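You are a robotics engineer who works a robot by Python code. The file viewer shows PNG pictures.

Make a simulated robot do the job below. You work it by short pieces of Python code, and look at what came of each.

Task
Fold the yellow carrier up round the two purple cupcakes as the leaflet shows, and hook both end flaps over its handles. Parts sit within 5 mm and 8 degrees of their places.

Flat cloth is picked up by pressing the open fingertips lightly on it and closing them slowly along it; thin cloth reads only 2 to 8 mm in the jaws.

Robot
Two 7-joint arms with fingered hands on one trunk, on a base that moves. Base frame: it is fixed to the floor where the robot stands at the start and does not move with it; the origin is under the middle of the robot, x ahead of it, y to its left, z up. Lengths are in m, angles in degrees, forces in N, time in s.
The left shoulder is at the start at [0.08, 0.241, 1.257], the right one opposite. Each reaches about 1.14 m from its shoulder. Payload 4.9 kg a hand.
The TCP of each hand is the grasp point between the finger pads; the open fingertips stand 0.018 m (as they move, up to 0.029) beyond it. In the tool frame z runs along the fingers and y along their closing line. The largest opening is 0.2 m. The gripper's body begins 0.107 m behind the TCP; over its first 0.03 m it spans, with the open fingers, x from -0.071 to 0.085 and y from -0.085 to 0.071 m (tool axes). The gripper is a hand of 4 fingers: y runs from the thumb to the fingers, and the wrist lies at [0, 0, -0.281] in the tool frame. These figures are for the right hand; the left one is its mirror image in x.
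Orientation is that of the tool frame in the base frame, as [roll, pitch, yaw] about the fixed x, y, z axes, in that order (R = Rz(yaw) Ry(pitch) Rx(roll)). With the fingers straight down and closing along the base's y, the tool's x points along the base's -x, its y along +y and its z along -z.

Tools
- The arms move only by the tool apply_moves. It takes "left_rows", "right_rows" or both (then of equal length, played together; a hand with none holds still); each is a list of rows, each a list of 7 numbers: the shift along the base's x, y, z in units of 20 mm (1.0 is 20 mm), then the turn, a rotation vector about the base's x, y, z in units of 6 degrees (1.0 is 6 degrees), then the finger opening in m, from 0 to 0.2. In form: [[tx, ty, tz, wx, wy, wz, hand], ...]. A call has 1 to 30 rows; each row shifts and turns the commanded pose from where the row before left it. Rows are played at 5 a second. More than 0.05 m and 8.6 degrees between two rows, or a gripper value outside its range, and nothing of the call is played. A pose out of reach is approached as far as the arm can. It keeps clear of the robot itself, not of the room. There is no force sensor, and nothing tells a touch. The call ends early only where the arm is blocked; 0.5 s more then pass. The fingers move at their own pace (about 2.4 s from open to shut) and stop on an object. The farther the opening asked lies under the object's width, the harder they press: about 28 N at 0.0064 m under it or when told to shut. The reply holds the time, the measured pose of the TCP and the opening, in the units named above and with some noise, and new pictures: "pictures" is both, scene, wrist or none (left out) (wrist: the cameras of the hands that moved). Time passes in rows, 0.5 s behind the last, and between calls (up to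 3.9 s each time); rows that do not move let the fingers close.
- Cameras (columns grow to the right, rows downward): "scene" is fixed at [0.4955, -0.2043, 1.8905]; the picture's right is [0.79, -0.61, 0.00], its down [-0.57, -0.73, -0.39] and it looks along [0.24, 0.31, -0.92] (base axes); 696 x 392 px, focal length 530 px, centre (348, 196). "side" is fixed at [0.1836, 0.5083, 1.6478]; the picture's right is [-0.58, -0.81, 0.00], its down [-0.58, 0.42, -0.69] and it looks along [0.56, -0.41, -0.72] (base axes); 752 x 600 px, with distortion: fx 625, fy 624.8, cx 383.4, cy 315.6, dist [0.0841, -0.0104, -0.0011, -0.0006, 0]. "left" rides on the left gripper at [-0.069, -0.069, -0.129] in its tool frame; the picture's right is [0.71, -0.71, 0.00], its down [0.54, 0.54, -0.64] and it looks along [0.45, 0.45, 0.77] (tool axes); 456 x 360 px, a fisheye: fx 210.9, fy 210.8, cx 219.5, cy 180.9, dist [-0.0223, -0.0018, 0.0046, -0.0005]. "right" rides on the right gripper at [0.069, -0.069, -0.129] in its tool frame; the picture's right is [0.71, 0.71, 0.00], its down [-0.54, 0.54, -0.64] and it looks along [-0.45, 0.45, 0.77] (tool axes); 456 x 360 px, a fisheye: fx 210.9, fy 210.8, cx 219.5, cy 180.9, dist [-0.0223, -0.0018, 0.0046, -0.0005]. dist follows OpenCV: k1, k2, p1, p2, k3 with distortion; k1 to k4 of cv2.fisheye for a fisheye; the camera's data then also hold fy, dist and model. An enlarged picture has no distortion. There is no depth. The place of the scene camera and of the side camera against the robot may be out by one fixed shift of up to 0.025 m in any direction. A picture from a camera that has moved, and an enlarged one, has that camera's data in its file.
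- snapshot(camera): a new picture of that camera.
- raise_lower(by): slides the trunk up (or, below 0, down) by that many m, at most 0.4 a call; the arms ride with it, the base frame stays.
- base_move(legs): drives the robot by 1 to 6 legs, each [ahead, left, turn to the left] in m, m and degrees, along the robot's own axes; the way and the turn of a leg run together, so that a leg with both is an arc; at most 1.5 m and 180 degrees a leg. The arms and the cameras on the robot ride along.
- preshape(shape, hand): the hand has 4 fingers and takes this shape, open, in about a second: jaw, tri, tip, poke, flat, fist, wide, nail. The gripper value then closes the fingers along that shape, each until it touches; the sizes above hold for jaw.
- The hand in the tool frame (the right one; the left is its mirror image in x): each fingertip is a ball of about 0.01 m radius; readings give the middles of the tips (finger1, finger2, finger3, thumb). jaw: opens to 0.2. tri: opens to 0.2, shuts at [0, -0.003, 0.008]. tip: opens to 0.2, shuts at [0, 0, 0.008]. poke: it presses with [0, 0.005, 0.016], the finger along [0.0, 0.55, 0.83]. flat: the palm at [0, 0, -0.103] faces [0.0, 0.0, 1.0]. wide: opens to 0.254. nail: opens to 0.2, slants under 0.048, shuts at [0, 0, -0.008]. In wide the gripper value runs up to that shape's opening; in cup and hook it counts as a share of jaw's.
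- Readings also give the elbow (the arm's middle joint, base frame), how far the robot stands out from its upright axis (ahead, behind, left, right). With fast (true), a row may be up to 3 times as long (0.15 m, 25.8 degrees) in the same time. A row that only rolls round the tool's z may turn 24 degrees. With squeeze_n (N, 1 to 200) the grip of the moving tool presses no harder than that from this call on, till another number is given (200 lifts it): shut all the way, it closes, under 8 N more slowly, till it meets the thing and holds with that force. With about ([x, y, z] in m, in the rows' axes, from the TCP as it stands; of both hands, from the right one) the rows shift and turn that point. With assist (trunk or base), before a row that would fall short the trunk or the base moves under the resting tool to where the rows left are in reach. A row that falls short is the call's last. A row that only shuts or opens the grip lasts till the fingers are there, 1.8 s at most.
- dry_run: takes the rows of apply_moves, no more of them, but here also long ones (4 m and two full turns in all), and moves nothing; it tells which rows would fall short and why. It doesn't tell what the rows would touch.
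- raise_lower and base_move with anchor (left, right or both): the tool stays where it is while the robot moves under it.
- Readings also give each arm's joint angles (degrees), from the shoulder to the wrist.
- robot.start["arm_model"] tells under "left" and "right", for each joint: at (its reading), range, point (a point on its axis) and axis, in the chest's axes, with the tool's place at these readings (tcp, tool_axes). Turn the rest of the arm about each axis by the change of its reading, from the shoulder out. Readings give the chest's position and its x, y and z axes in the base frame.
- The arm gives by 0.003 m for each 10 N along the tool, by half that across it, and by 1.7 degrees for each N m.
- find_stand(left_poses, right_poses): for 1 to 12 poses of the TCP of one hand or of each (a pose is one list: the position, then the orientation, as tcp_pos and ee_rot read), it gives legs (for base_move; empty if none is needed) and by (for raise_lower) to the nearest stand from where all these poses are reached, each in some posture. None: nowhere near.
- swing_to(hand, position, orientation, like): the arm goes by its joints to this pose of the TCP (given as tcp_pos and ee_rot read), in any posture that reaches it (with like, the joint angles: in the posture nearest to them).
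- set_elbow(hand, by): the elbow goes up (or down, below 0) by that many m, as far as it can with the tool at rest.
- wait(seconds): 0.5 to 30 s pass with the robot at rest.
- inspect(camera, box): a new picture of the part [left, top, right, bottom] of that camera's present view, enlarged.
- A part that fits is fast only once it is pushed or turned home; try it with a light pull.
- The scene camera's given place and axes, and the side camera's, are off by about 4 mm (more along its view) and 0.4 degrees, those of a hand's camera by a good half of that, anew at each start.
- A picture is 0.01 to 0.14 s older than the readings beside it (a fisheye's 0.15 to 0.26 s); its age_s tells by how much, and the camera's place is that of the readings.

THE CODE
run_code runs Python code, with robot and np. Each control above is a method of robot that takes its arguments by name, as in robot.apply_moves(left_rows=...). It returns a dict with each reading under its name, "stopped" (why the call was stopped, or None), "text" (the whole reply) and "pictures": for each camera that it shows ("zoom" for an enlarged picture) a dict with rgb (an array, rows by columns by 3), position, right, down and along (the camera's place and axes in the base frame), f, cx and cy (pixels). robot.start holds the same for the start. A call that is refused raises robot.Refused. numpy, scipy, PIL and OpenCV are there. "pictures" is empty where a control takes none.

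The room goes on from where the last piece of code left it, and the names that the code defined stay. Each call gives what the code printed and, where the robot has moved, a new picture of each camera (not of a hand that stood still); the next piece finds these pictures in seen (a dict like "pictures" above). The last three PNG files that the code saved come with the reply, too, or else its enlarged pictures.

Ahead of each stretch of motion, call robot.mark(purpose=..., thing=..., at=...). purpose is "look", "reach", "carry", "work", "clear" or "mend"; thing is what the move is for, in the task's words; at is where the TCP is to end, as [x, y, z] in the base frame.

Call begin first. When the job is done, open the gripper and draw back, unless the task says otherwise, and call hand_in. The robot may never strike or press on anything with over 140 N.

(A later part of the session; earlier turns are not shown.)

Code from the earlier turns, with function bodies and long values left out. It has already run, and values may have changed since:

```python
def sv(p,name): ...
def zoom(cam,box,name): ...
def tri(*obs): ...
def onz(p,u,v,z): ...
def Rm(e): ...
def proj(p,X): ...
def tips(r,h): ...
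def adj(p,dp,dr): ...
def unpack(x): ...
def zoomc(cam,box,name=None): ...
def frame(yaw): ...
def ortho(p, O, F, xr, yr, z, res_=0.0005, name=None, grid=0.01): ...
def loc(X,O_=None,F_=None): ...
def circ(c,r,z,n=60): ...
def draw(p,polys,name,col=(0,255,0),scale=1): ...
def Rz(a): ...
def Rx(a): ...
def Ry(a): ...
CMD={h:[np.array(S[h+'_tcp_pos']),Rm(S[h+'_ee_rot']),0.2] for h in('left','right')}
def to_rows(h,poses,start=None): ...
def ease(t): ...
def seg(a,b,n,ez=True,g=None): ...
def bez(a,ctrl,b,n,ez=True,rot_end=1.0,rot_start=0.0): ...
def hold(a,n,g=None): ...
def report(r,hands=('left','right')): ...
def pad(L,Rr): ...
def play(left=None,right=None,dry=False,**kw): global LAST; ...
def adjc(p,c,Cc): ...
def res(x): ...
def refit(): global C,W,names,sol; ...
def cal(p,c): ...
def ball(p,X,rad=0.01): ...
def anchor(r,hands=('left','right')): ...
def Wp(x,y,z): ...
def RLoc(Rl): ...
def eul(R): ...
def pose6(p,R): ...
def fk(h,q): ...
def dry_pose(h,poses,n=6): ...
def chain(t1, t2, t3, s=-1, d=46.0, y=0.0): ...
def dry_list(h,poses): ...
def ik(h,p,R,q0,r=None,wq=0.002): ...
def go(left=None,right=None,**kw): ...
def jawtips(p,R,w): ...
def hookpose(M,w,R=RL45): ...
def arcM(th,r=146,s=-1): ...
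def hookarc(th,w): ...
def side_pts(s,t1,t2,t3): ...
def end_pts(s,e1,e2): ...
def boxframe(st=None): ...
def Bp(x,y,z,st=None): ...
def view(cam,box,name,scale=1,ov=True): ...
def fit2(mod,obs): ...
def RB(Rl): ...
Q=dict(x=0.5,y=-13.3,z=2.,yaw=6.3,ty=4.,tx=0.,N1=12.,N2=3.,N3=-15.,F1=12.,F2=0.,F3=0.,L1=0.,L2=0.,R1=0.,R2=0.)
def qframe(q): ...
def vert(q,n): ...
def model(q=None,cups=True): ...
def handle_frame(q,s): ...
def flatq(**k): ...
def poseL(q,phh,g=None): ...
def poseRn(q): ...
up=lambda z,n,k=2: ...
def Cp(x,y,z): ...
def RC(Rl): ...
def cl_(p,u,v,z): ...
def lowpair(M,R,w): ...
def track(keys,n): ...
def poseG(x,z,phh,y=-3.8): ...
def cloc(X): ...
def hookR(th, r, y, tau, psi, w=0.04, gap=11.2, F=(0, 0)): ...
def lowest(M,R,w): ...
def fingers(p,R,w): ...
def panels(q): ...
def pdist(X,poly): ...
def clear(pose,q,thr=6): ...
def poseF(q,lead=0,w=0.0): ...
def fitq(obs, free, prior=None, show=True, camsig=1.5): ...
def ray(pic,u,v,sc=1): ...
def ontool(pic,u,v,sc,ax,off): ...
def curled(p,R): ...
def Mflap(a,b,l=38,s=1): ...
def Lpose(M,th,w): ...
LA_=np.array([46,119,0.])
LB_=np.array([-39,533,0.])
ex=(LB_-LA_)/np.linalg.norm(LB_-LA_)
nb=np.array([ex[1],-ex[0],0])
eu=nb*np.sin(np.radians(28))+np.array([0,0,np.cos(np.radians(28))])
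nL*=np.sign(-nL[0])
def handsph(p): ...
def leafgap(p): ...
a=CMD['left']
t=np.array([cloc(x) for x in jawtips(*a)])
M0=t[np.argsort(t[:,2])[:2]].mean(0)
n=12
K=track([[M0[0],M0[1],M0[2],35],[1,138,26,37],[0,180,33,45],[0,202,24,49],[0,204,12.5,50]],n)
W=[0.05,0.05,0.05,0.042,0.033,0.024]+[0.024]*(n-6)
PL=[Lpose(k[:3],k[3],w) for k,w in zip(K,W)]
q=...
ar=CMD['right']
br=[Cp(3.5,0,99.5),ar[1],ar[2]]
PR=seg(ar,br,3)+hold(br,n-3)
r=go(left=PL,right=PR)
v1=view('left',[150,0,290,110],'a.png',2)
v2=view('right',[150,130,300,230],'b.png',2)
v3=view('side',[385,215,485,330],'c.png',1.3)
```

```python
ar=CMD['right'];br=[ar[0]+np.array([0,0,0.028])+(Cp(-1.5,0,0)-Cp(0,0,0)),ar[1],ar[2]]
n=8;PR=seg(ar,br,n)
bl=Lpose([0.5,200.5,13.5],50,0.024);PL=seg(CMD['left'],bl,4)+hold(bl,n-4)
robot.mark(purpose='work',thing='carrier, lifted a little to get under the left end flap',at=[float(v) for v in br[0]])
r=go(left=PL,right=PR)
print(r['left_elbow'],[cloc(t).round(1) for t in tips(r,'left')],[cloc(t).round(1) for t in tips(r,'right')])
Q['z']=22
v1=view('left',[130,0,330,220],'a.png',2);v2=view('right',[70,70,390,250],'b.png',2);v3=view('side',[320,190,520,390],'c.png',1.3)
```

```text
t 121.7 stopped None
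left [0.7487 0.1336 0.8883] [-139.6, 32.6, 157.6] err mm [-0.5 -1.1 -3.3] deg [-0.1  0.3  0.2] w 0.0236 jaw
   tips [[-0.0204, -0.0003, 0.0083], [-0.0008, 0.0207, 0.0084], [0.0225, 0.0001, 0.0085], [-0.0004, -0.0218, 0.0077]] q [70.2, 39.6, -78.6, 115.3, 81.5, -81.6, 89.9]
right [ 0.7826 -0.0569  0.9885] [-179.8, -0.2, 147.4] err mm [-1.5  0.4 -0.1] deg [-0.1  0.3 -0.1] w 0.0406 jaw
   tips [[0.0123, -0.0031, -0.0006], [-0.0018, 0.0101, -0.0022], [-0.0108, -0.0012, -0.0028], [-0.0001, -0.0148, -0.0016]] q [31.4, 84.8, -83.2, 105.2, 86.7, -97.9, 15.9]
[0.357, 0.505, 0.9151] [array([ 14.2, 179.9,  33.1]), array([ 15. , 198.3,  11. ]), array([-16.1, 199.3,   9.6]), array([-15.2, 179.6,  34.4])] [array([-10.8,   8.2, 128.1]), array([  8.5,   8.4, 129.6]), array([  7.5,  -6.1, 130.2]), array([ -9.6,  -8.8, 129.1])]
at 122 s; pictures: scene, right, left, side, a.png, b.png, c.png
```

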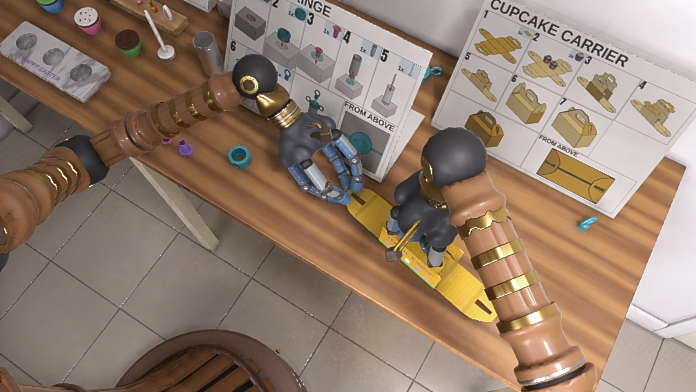

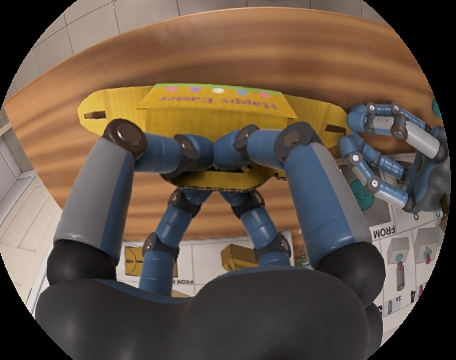

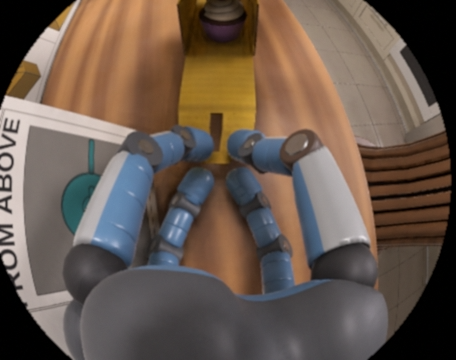

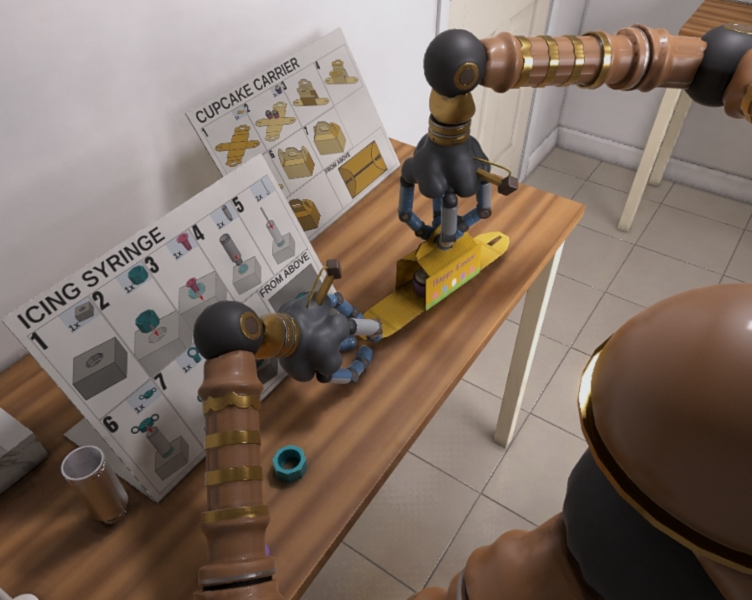

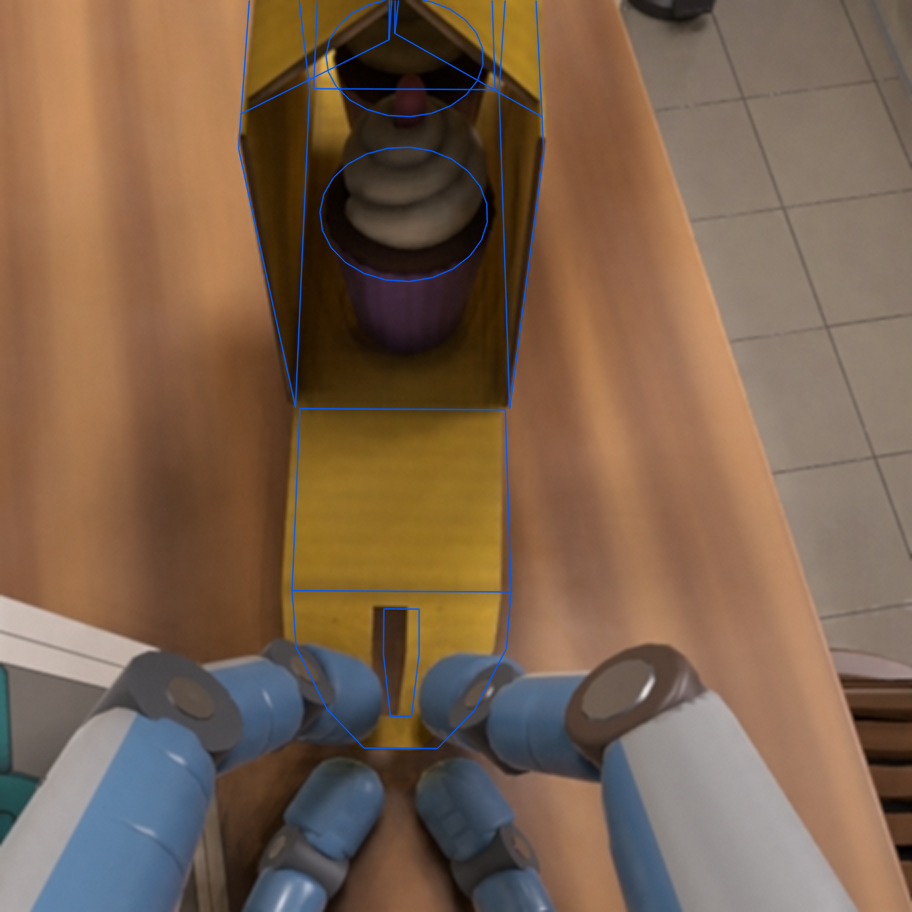

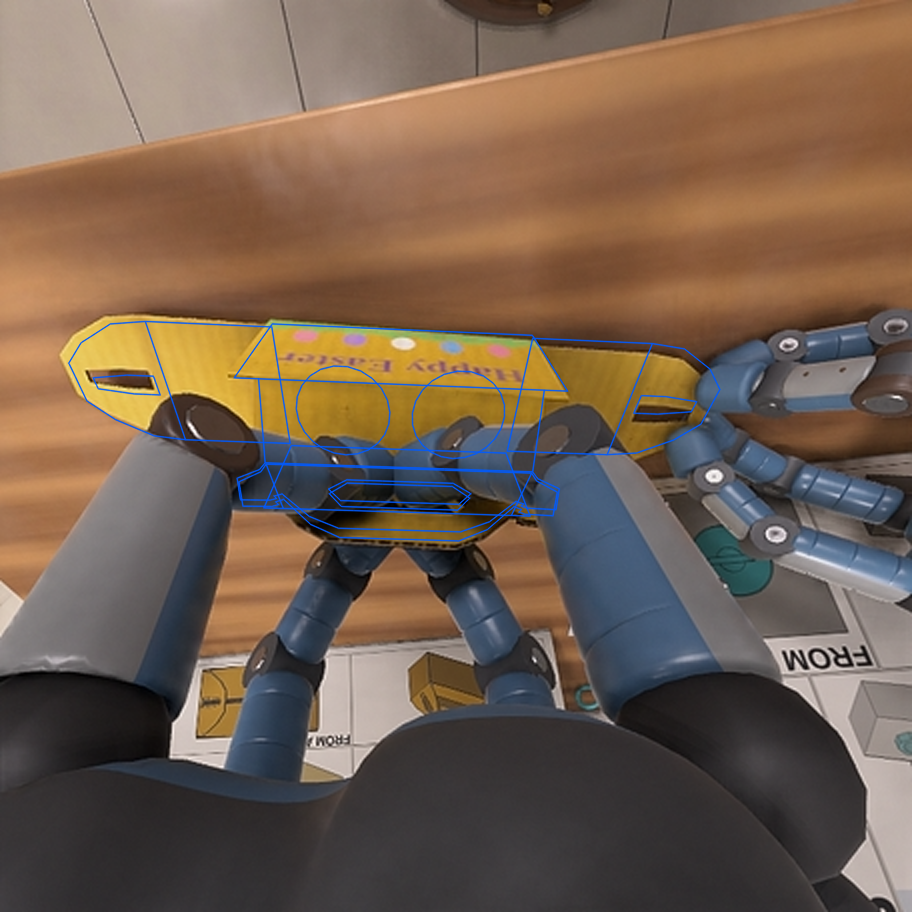

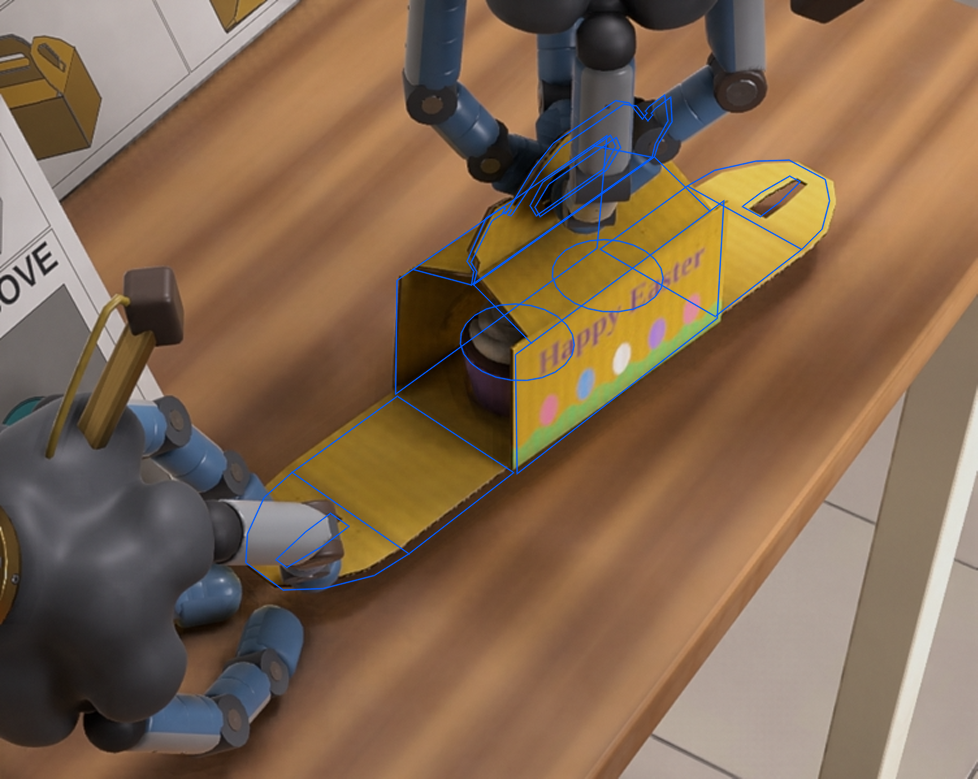

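```python
sh=fitq([(v1,2,{'FA+':(294,406),'NA+':(508,407),'Lo+':(373,606),'Lo-':(408,607),'FB+':(241,137),'NB+':(543,139),'Fb+':(246,98),'Nb+':(541,103),'LB+':(283,590),'LB-':(501,592)}),
(v2,2,{'NA-':(269,320),'NA+':(532,337),'NB-':(229,376),'NB+':(568,392),'Lo-':(635,404),'Lo+':(633,421),'LO-':(690,408),'Ro-':(151,373),'RO-':(87,370)}),
(v3,1.3,{'NA+':(514,470),'FA+':(395,393),'FB+':(397,279),'NB+':(513,350),'NB-':(727,203),'NA-':(721,320),'NC+':(477,277),'FC+':(474,275),'RO-':(806,186),'RO+':(796,180),'Ro-':(768,218)})],['x','y','z','tx','ty','yaw','N1','N2','F1','F2','L1','R1'])
print([loc(vert(Q,n)).round(1) for n in('LT+','LT-','LA+','RT+')],[loc(t).round(1) for t in tips(r,'left')])
```

```text
{'x': -21.1, 'y': -38.6, 'z': 23.3, 'yaw': 0.4, 'ty': 0.7, 'tx': 0.3, 'N1': 93.5, 'N2': 59.8, 'N3': 79.3, 'F1': 92.3, 'F2': 62.8, 'F3': 64.8, 'L1': -1.1, 'L2': 0.0, 'R1': 0.1, 'R2': 0.0}
  shift [ 0.3 -0.6 -0.3] res {'FA+': [-1.4, -1.8], 'NA+': [-0.4, -0.9], 'Lo+': [0.3, 0.5], 'Lo-': [0.4, 0.4], 'FB+': [0.2, -0.1], 'NB+': [-0.1, -0.0], 'Fb+': [-0.3, 1.3], 'Nb+': [0.3, 0.2], 'LB+': [-0.2, -0.8], 'LB-': [0.6, 0.1]}
  shift [-0.9  0.6 -0.3] res {'NA-': [0.7, 0.8], 'NA+': [-0.2, 1.7], 'NB-': [0.4, -0.8], 'NB+': [-0.9, 2.0], 'Lo-': [1.7, -1.9], 'Lo+': [-2.5, -1.8], 'LO-': [1.0, 0.2], 'Ro-': [-1.7, -1.7], 'RO-': [0.1, 0.5]}
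  shift [ 0.4 -0.   0.6] res {'NA+': [-0.1, 0.2], 'FA+': [-0.1, -1.1], 'FB+': [1.6, -0.1], 'NB+': [0.2, 0.4], 'NB-': [0.4, -0.5], 'NA-': [-0.7, -0.1], 'NC+': [-0.4, -0.3], 'FC+': [-0.8, 0.2], 'RO-': [0.7, -0.1], 'RO+': [0.5, 0.0], 'Ro-': [-0.8, 0.9]}
[array([-11.4, 149.5,  21.2]), array([-33.4, 149.3,  21.5]), array([12.9, 32.2, 22.5]), array([  -8.9, -226.5,   21.5])] [array([-12. , 141.8,  33.1]), array([-11.8, 160.1,  11. ]), array([-42.9, 160.2,   9.6]), array([-41.4, 140.5,  34.4])]
at 122 s; pictures: none, as the robot has not moved
```

```python
Q.update(z=0,tx=0,ty=0)
tb=np.array([cloc(t) for t in tips(r,'right')]).mean(0);ar=CMD['right'];print('balls',tb,'cmd',cloc(ar[0]))
OFFL=np.array([0.5,0.5,3.0])
c0=cloc(ar[0])
land=[Cp(c0[0]+0.5,c0[1],99.5),ar[1],ar[2]]
fQ=qframe(Q)[1]
down=[Cp(c0[0]+1.5,c0[1],87),fQ@Ry(6)@fQ.T@ar[1],ar[2]]
PR=hold(ar,4)+seg(ar,land,6)+seg(land,down,6)
al=CMD['left'];under=Lpose(np.array([0,175,10.5])+OFFL,50,0.024)
PL=seg(al,under,4)+hold(under,5)
n=16
for i in range(1,n+1):
    s=i/n;s=0.5*s+0.5*ease(s);a=11+(87-11)*s;b=2+6*min(1,s*3)
    PL.append(Lpose(Mflap(a,b,38)+OFFL,50,0.024))
for p in PL[8:]: 
    t=np.array([cloc(x) for x in jawtips(*p)]);print(t[np.argsort(t[:,2])[:2]].mean(0).round(0),'leaf %.0f'%leafgap(p),'gap %.0f'%(np.linalg.norm(np.concatenate(fingers(*p))[:,None]-curled(down[0],down[1])[None],axis=2).min()*1000-22))
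```

```text
balls [ -0.7909   0.4478 129.2382] cmd [  2.0709   1.5905 127.5   ]
[  1. 176.  13.] leaf 10 gap 112
[  1. 175.  18.] leaf 12 gap 109
[  1. 174.  26.] leaf 16 gap 106
[  1. 172.  34.] leaf 20 gap 100
[  1. 168.  43.] leaf 25 gap 94
[  1. 164.  52.] leaf 30 gap 87
[  1. 158.  62.] leaf 35 gap 79
[  0. 152.  70.] leaf 40 gap 71
[  1. 144.  78.] leaf 45 gap 63
[  1. 136.  86.] leaf 50 gap 54
[  1. 127.  92.] leaf 55 gap 46
[  1. 118.  97.] leaf 59 gap 38
[  1. 110. 101.] leaf 62 gap 30
[  1. 101. 104.] leaf 65 gap 23
[  1.  94. 106.] leaf 67 gap 16
[  1.  87. 107.] leaf 69 gap 11
[  1.  82. 107.] leaf 70 gap 6
at 122 s; pictures: none, as the robot has not moved
```

```python
PL=seg(al,under,4)+hold(under,5)
n=15
for i in range(1,n+1):
    s=i/n;s=0.5*s+0.5*ease(s);a=11+(86-11)*s;b=2+6*min(1,s*3)
    PL.append(Lpose(Mflap(a,b,38)+OFFL,50,0.024))
robot.mark(purpose='work',thing='left end wall of the carrier',at=[float(v) for v in PL[-1][0]])
r=go(left=PL,right=PR)
print(r['left_elbow'],[cloc(t).round(1) for t in tips(r,'left')],[cloc(t).round(1) for t in tips(r,'right')])
Q.update(N1=90.5,N2=90,N3=90,F1=90.5,F2=90,F3=90,L1=86,L2=8,R1=0)
v1=view('left',[130,30,330,230],'a.png',2);v2=view('right',[110,70,350,250],'b.png',2);v3=view('side',[340,190,520,370],'c.png',1.3)
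```

```text
t 126.9 stopped None
left [0.7711 0.0186 0.9823] [-139.9, 32.6, 156.1] err mm [ 0.2 -1.3 -3. ] deg [0.1 0.2 0.2] w 0.0236 jaw
   tips [[-0.0204, -0.0003, 0.0083], [-0.0008, 0.0207, 0.0084], [0.0225, 0.0001, 0.0085], [-0.0004, -0.0218, 0.0077]] q [50.3, 48.4, -70.1, 116.8, 80.5, -77.9, 107.1]
right [ 0.786  -0.0581  0.9493] [-176.0, -4.6, 147.0] err mm [ 0.4 -1.   1.2] deg [ 0.   0.1 -0.3] w 0.0406 jaw
   tips [[0.0123, -0.0031, -0.0006], [-0.0009, 0.0096, -0.0034], [-0.0108, -0.0012, -0.0028], [-0.0001, -0.0148, -0.0016]] q [29.6, 82.3, -85.8, 99.4, 88.2, -98.1, 12.7]
[0.4663, 0.4829, 0.9697] [array([ 14.8,  62.9, 127. ]), array([ 15.7,  81.3, 105. ]), array([-15.4,  82.3, 103.6]), array([-14.5,  62.5, 128.3])] [array([-7.4,  6.3, 90. ]), array([11.1,  7.1, 90.9]), array([11.3, -7.5, 90.2]), array([ -5.7, -10.7,  90.8])]
at 127 s; pictures: scene, right, left, side, a.png, b.png, c.png
```

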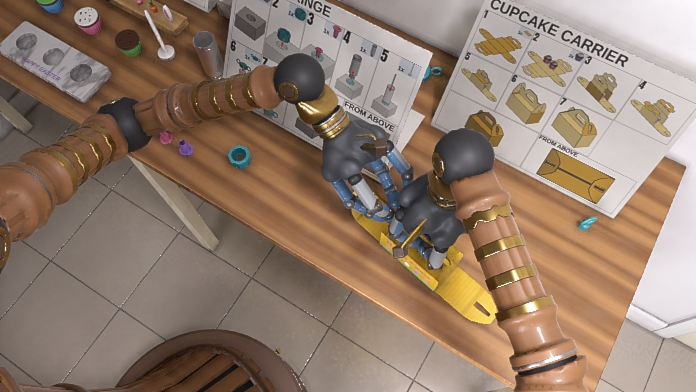

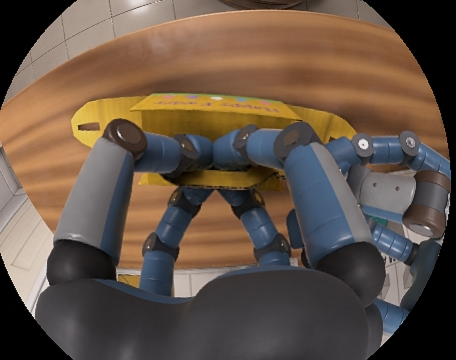

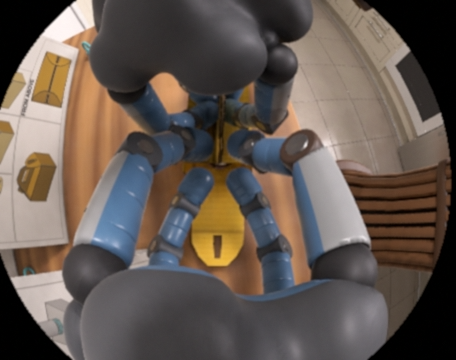

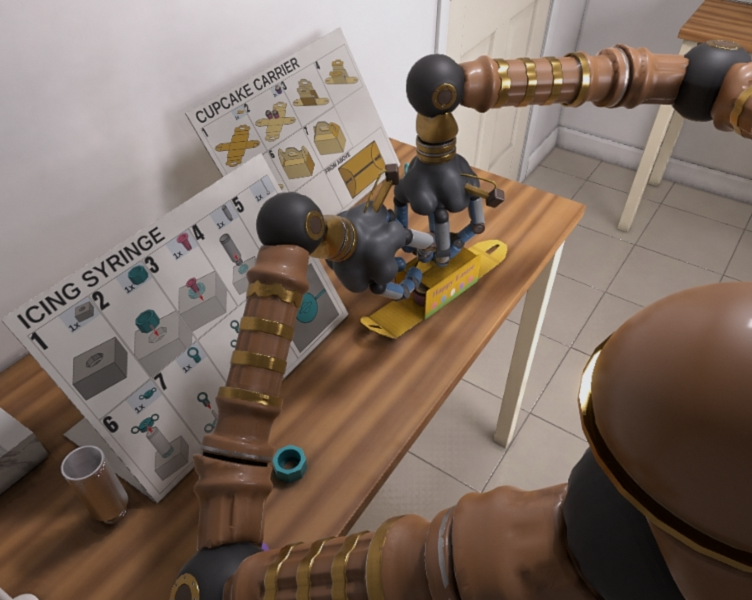

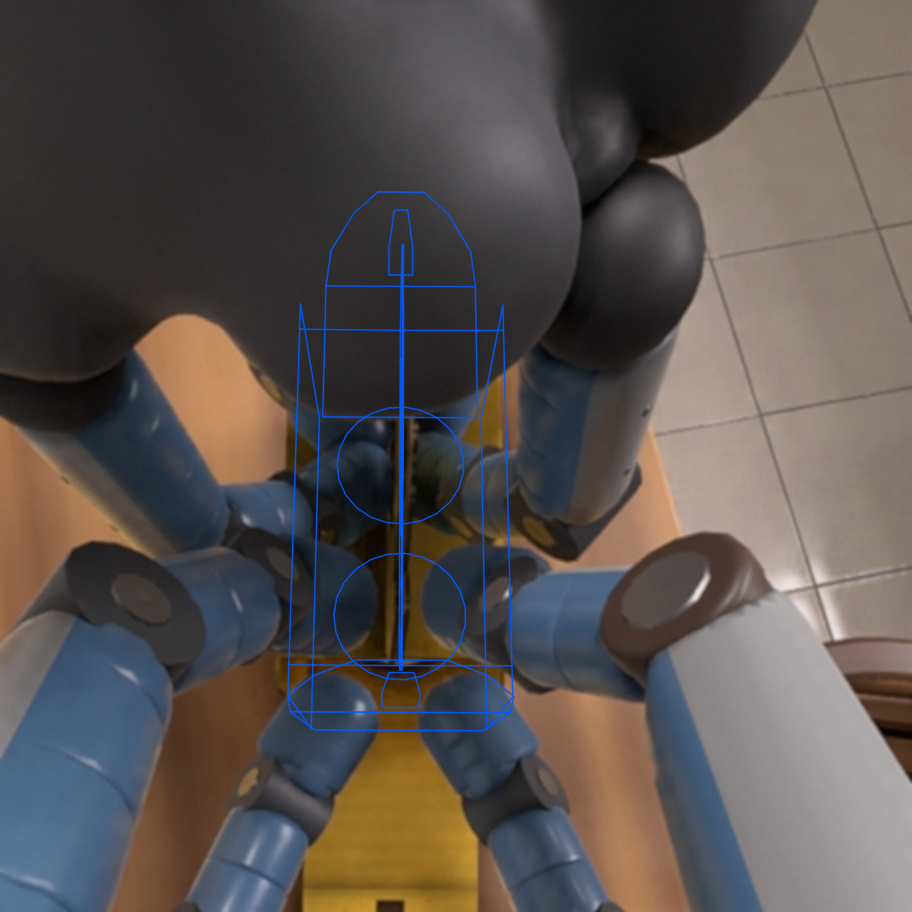

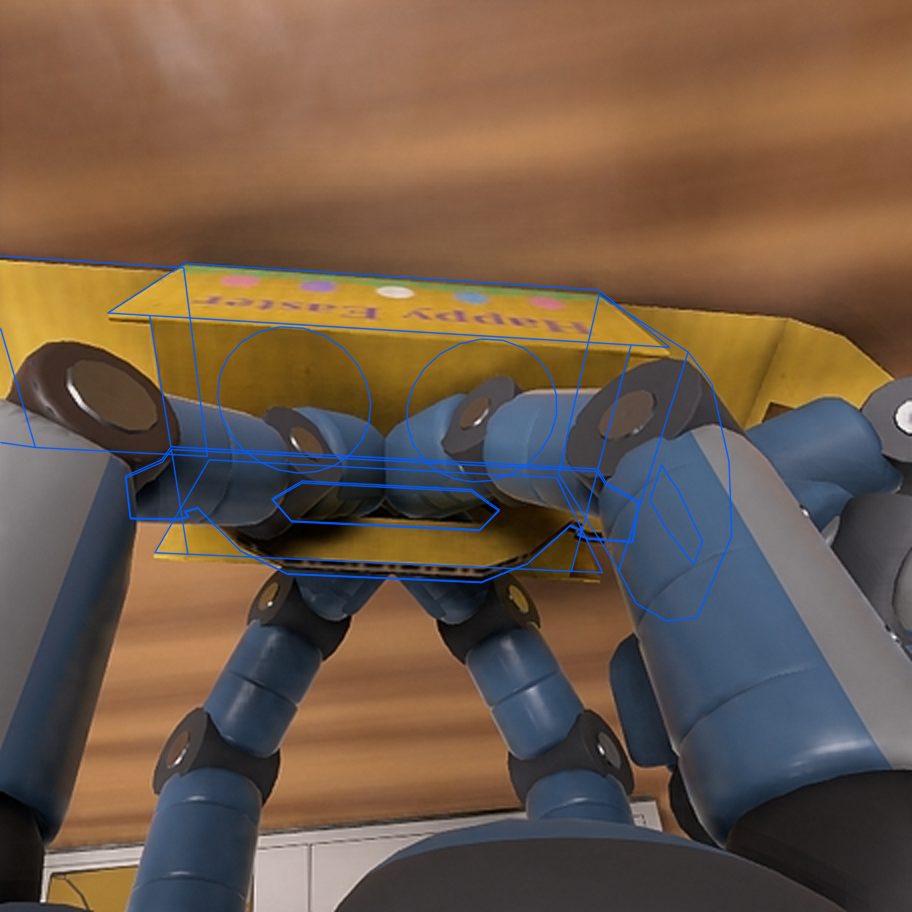

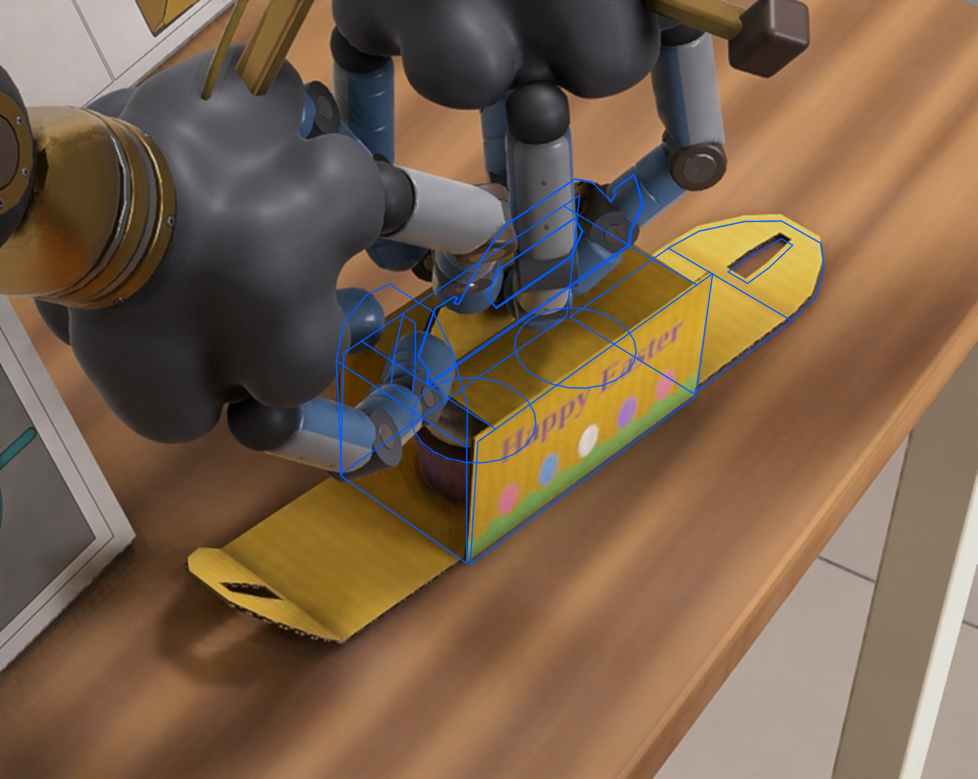

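```python
Q.update(L1=5,L2=40)
v1=view('left',[160,190,280,290],'a.png',2);v2=view('right',[270,70,390,170],'b.png',2);v3=view('side',[350,285,450,355],'c.png',1.3)
```

```text
at 127 s; pictures: a.png, b.png, c.png
```

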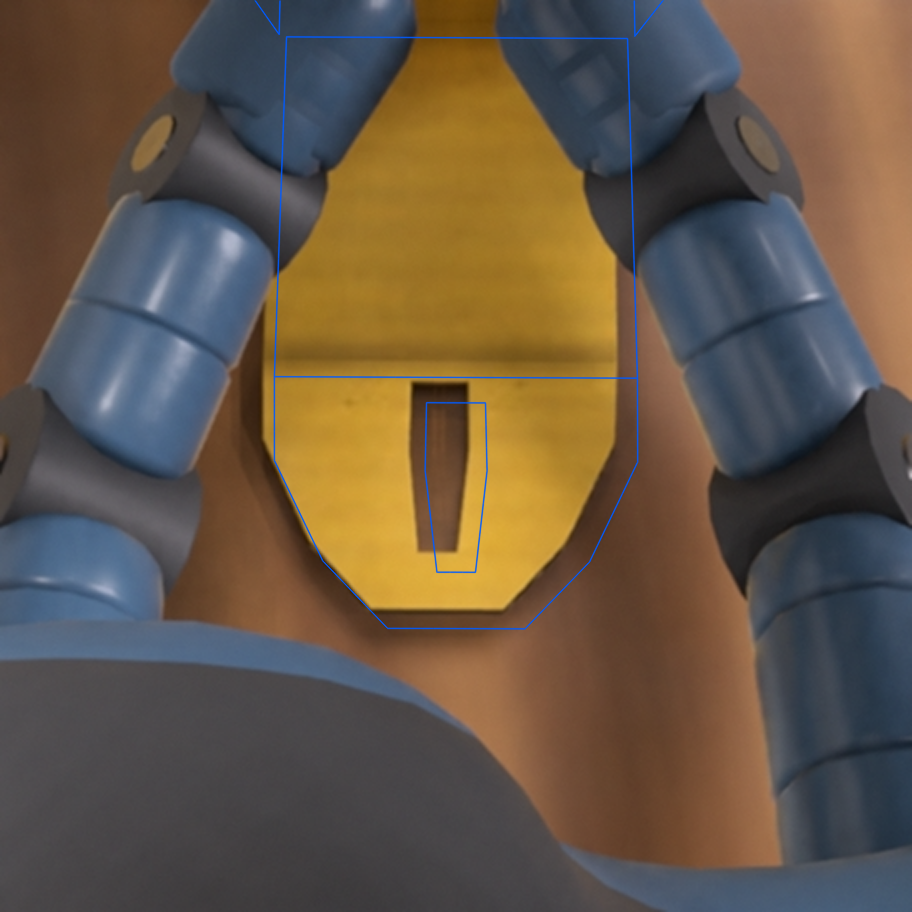

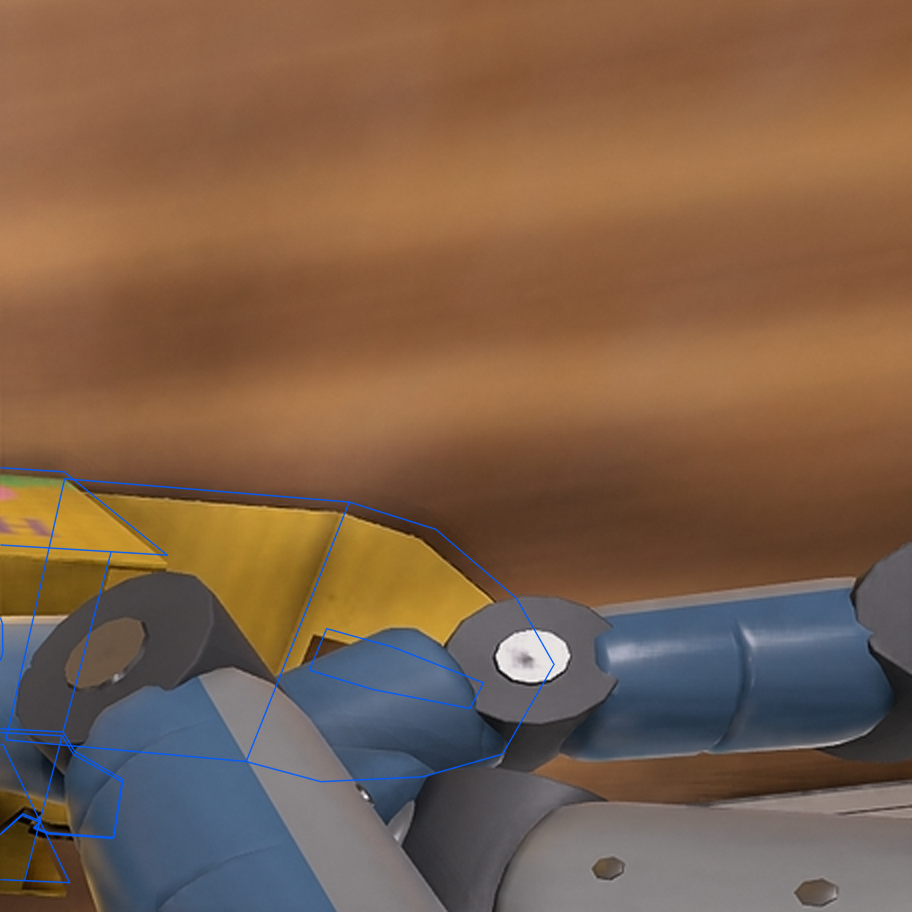

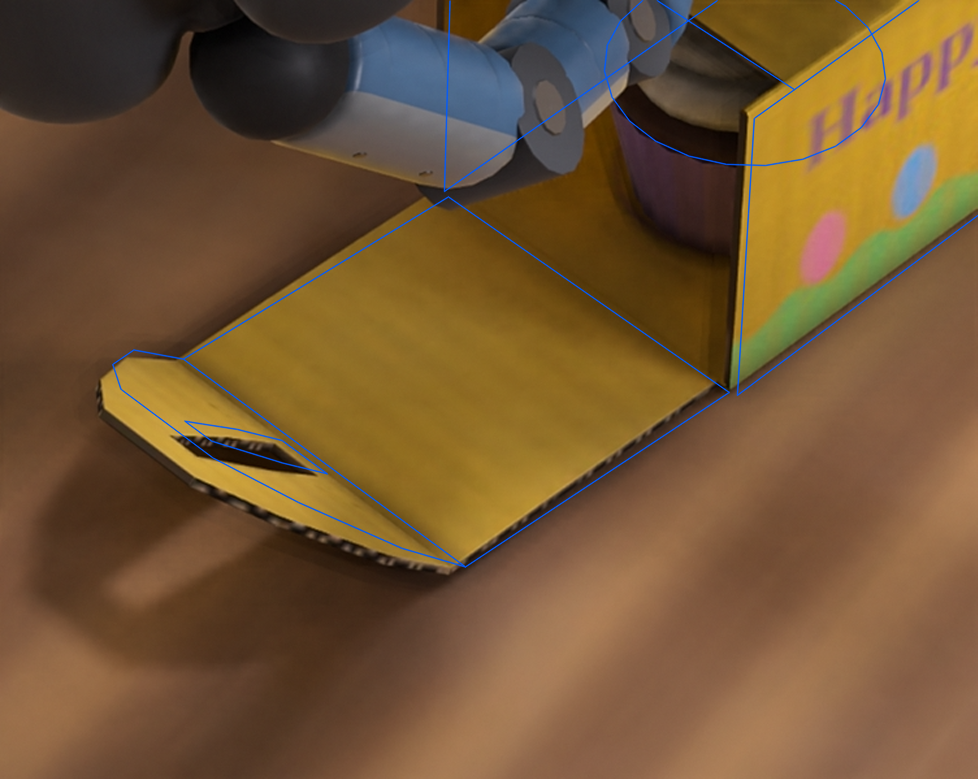

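```python
o1=(v1,2,{'LB+':(263,360),'LB-':(617,362),'Lo+':(412,382),'Lo-':(468,383),'LO+':(418,551),'LO-':(457,551),'LT+':(371,609),'LT-':(504,609),'Ls+':(263,440),'Ls-':(614,443)})
o2=(v2,2,{'LB-':(339,512),'Ls-':(421,537),'NB+':(166,566),'NA+':(66,480),'Lo-':(312,636),'Nb+':(108,565)})
o3=(v3,1.3,{'NA+':(730,388),'NB+':(745,112),'LB-':(455,570),'LT-':(193,480),'LT+':(101,412),'LO+':(174,437),'Lo-':(316,475),'LB+':(180,357)})
v4=view('right',[110,70,350,250],'b.png',2)
o4=(v4,2,{'NA-':(184,264),'NA+':(599,291),'NB-':(108,320),'NB+':(668,354),'Nb-':(151,322),'NT-':(285,560),'NT+':(481,570),'FB-':(153,558),'FB+':(598,581),'Nn+':(570,522)})
sh=fitq([o1,o2,o3,o4],['x','y','yaw','N1','N2','N3','F1','L1','L2'])
for s,k in((-1,'N'),(1,'F')):
    print(k,[np.round(v,1) for v in chain(Q[k+'1'],Q[k+'2'],Q[k+'3'],s)])
v1=view('left',[195,110,245,190],'a.png',2);v3=view('side',[395,230,455,300],'c.png',1.3)
```

```text
{'x': -19.6, 'y': -39.4, 'z': 0, 'yaw': -0.1, 'ty': 0, 'tx': 0, 'N1': 90.8, 'N2': 90.2, 'N3': 95.3, 'F1': 89.2, 'F2': 90, 'F3': 90, 'L1': 2.1, 'L2': 39.2, 'R1': 0, 'R2': 0.0}
  shift [-0.4  2.6  2. ] res {'LB+': [-0.0, -1.0], 'LB-': [0.3, -0.5], 'Lo+': [-0.1, 0.1], 'Lo-': [0.2, 0.1], 'LO+': [0.1, 0.4], 'LO-': [-0.2, 0.5], 'LT+': [-0.2, -0.1], 'LT-': [-0.2, 0.2], 'Ls+': [-0.2, -0.1], 'Ls-': [0.4, 0.2]}
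  shift [-0.1 -1.1  0.4] res {'LB-': [-0.4, -0.5], 'Ls-': [0.5, 0.0], 'NB+': [-0.4, 0.7], 'NA+': [-0.9, 0.4], 'Lo-': [1.1, -0.7], 'Nb+': [0.1, 0.1]}
  shift [0.  0.2 0.2] res {'NA+': [0.1, -0.1], 'NB+': [0.1, -0.4], 'LB-': [0.1, 0.1], 'LT-': [0.1, -0.4], 'LT+': [0.3, -0.6], 'LO+': [-0.9, 0.1], 'Lo-': [0.3, 0.7], 'LB+': [-0.5, 0.9]}
  shift [ 0.5 -0.7 -0.5] res {'NA-': [0.1, 0.1], 'NA+': [-0.5, 1.5], 'NB-': [0.0, -1.0], 'NB+': [-0.0, 0.4], 'Nb-': [-0.3, -0.7], 'NT-': [0.1, 0.0], 'NT+': [0.2, 0.0], 'FB-': [0.1, 0.1], 'FB+': [0.1, -0.1], 'Nn+': [-0.1, -0.0]}
N [array([-36. ,   0. ,  -0.8]), array([-35. ,   0. ,  65.7]), array([-0. ,  0. , 65.1]), array([ -3.5,   0. , 110.9]), np.float64(85.7)]
F [array([36. ,  0. , -0.8]), array([37. ,  0. , 65.7]), array([ 2. ,  0. , 66.2]), array([  2.6,   0. , 112.2]), np.float64(89.2)]
at 127 s; pictures: b.png, a.png, c.png
```

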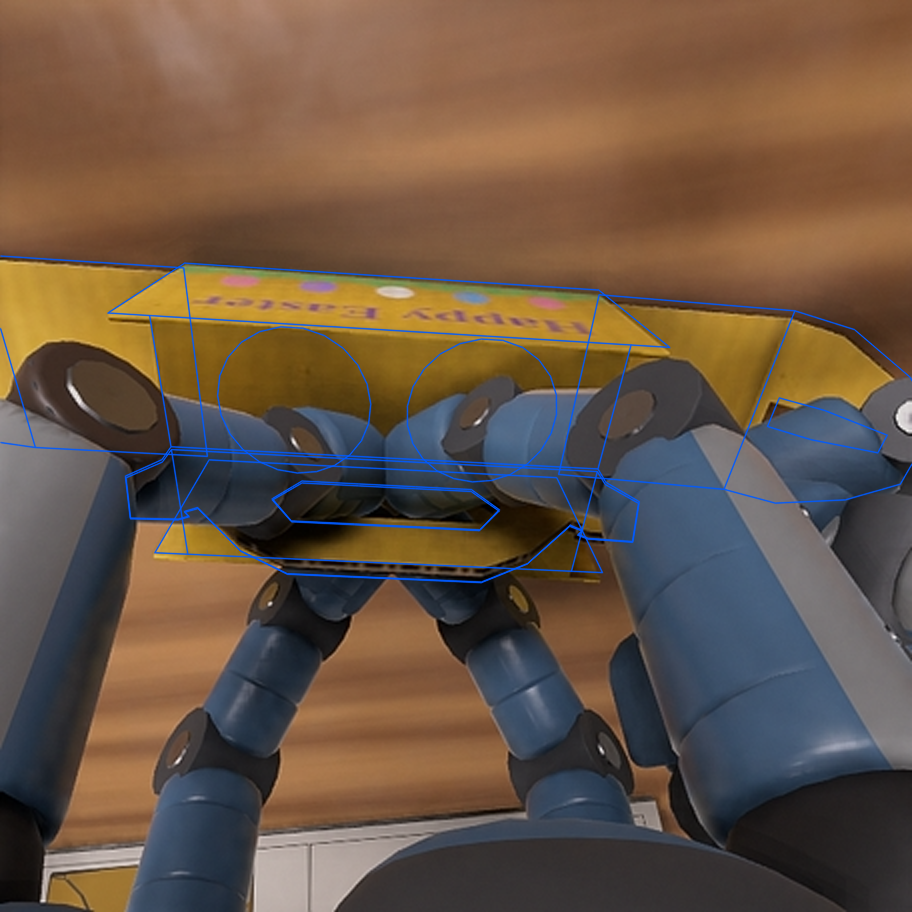

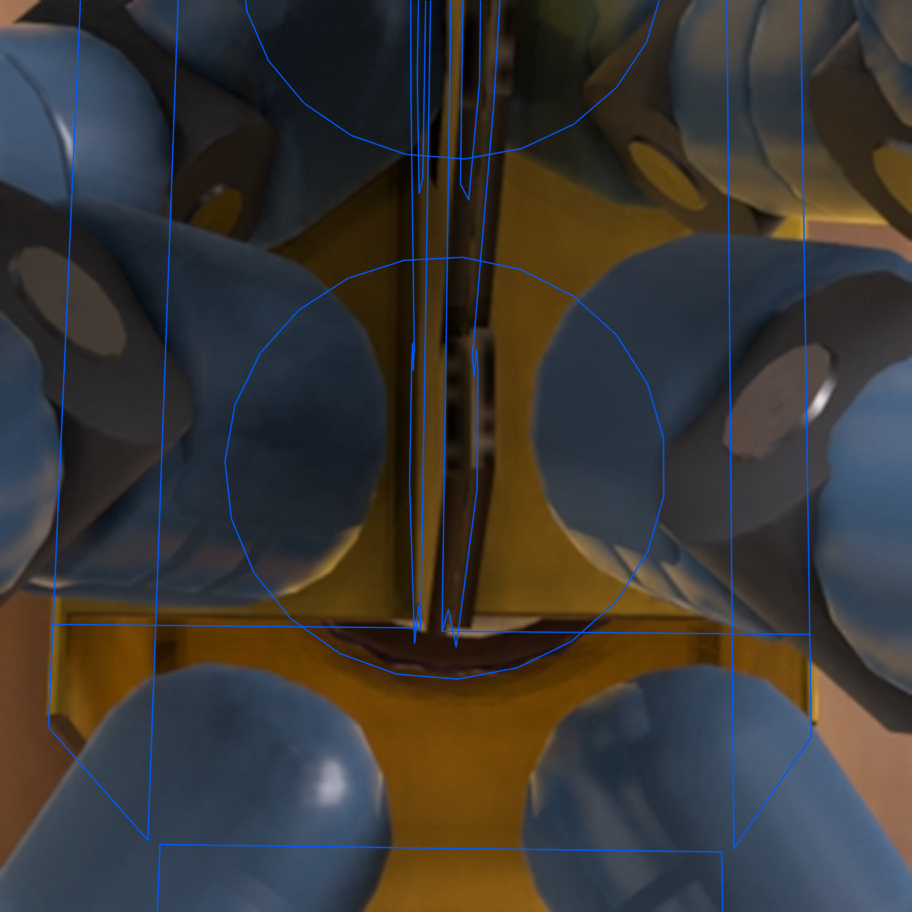

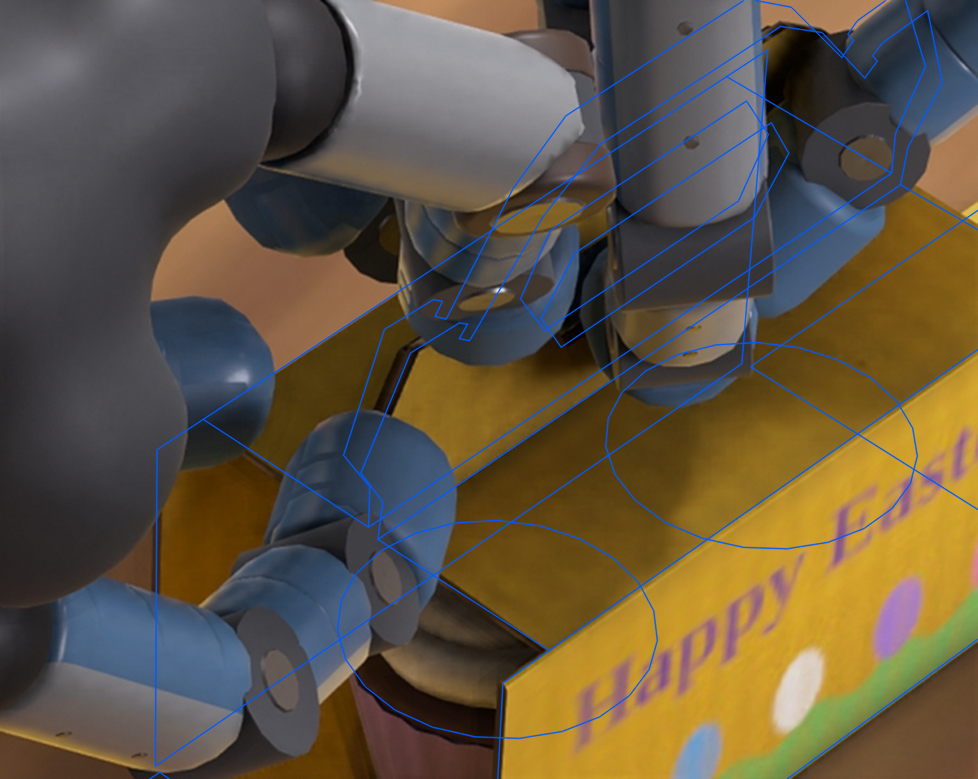

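```python
Q.update(F1=90,F2=90,F3=86)
OFFL=np.array([0.0,1.0,3.0])
al=CMD['left'];t=np.array([cloc(x) for x in jawtips(*al)]);M0=t[np.argsort(t[:,2])[:2]].mean(0)-OFFL;print(M0)
n=14
K=track([[M0[0],M0[1],M0[2],50],[0,130,96,48],[0,176,66,45],[0,186,38,45],[0,170,12,45]],n)
W=[0.024,0.024,0.024,0.034,0.044,0.054,0.064]+[0.064]*(n-7)
PL=[Lpose(k[:3]+OFFL,k[3],w) for k,w in zip(K,W)]
ar=CMD['right'];upR=[ar[0]+np.array([0,0,0.037]),ar[1],ar[2]]
PR=hold(ar,3)+seg(ar,upR,8)+hold(upR,3)
q=np.array(r['left_joint angles'])
for p,k,pr in zip(PL,K,PR):
    qq=dict(Q);qq['z']=max(0,(pr[0][2]-ar[0][2])*1000-12)
    print(k.round(0),clear(p,qq,5),'leaf %.0f'%leafgap(p),'gap %.0f'%(np.linalg.norm(np.concatenate(fingers(*p))[:,None]-curled(pr[0],pr[1])[None],axis=2).min()*1000-22))
qq=dict(Q);qq['z']=24
for y in(160,150,140,127):
    p=Lpose(np.array([0,y,11])+OFFL,45,0.064);print(y,clear(p,qq,8),'leaf %.0f'%leafgap(p))
```

```text
[ -1.7659  83.5477 104.1988]
[ -1.  91. 104.  50.] finger z 98 body z 130  leaf 67 gap 14
[ -1.  99. 103.  49.] finger z 97 body z 130  leaf 65 gap 22
[ -0. 109. 101.  49.] finger z 95 body z 129  leaf 62 gap 29
[ -0. 120.  99.  48.] finger z 93 body z 130  leaf 59 gap 33
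[  0. 132.  95.  48.] finger z 89 body z 131  leaf 55 gap 37
[  0. 146.  90.  47.] finger z 84 body z 130  leaf 50 gap 44
[  0. 160.  81.  46.] finger z 75 body z 127  leaf 44 gap 53
[  0. 172.  71.  45.] finger z 65 body z 118  leaf 38 gap 69
[  0. 179.  61.  45.] finger z 55 body z 108  leaf 32 gap 80
[  0. 184.  49.  45.] finger z 43 body z 96  leaf 25 gap 92
[  0. 186.  38.  45.] finger z 32 body z 85  leaf 19 gap 99
[  0. 183.  28.  45.] finger z 22 body z 75  leaf 15 gap 101
[  0. 177.  19.  45.] finger z 13 body z 66  leaf 12 gap 100
[  0. 170.  12.  45.] finger z 6 body z 59  leaf 10 gap 97
160 finger z 5 body z 58  leaf 11
150 finger z 5 body z 58 f0.0-Lend 7, f0.0-Lflap 7, f1.0-Lend 7, f1.0-Lflap 7 leaf 13
140 finger z 5 body z 58 f0.0-Lend 2, f0.0-Lflap 2, f1.0-Lend 2, f1.0-Lflap 2 leaf 15
127 finger z 5 body z 58 f0.3-Lend -3, f0.3-Lflap -3, f1.3-Lend -3, f1.3-Lflap -3, f2.0-Fwall 6, f3.0-Nwall 6 leaf 17
at 127 s; pictures: none, as the robot has not moved
```

```python
robot.mark(purpose='mend',thing='left end wall of the carrier (the flap slid off)',at=[float(v) for v in PL[-1][0]])
r=go(left=PL,right=PR)
print(r['left_elbow'],[cloc(t).round(1) for t in tips(r,'left')],[cloc(t).round(1) for t in tips(r,'right')])
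Q.update(z=24,N1=92,N2=70,N3=76,F1=92,F2=70,F3=68)
v1=view('left',[130,30,330,230],'a.png',2);v2=view('right',[110,70,350,250],'b.png',2);v3=view('side',[330,190,520,380],'c.png',1.3)
```

```text
t 130.2 stopped None
left [0.762  0.0933 0.9008] [-144.9, 30.1, 152.9] err mm [ 0.  -1.1 -1.9] deg [ 0.1 -0.2  0.1] w 0.0648 jaw
   tips [[-0.0414, -0.0007, 0.0084], [0.0, 0.0411, 0.0079], [0.0407, 0.0001, 0.0078], [-0.0005, -0.0422, 0.0084]] q [60.7, 44.9, -76.5, 115.1, 79.1, -81.6, 96.9]
right [ 0.7859 -0.0565  0.9828] [-176.0, -4.6, 147.0] err mm [ 0.3  0.6 -2.3] deg [ 0.   0.1 -0.3] w 0.0402 jaw
   tips [[0.0123, -0.0031, -0.0006], [-0.0009, 0.0103, -0.0019], [-0.0108, -0.0012, -0.0028], [-0.0001, -0.0148, -0.0016]] q [29.4, 85.2, -83.5, 99.6, 91.5, -99.9, 13.3]
[0.4125, 0.503, 0.9428] [array([ 28.7, 127.7,  54.9]), array([ 29. , 169.7,  13.7]), array([-28.8, 169.4,  13.7]), array([-29.6, 127.2,  55. ])] [array([ -8.8,   8.6, 123.5]), array([ 10. ,  10.1, 122.8]), array([ 10. ,  -5.1, 123.7]), array([ -7. ,  -8.3, 124.3])]
at 130 s; pictures: scene, right, left, side, a.png, b.png, c.png
```

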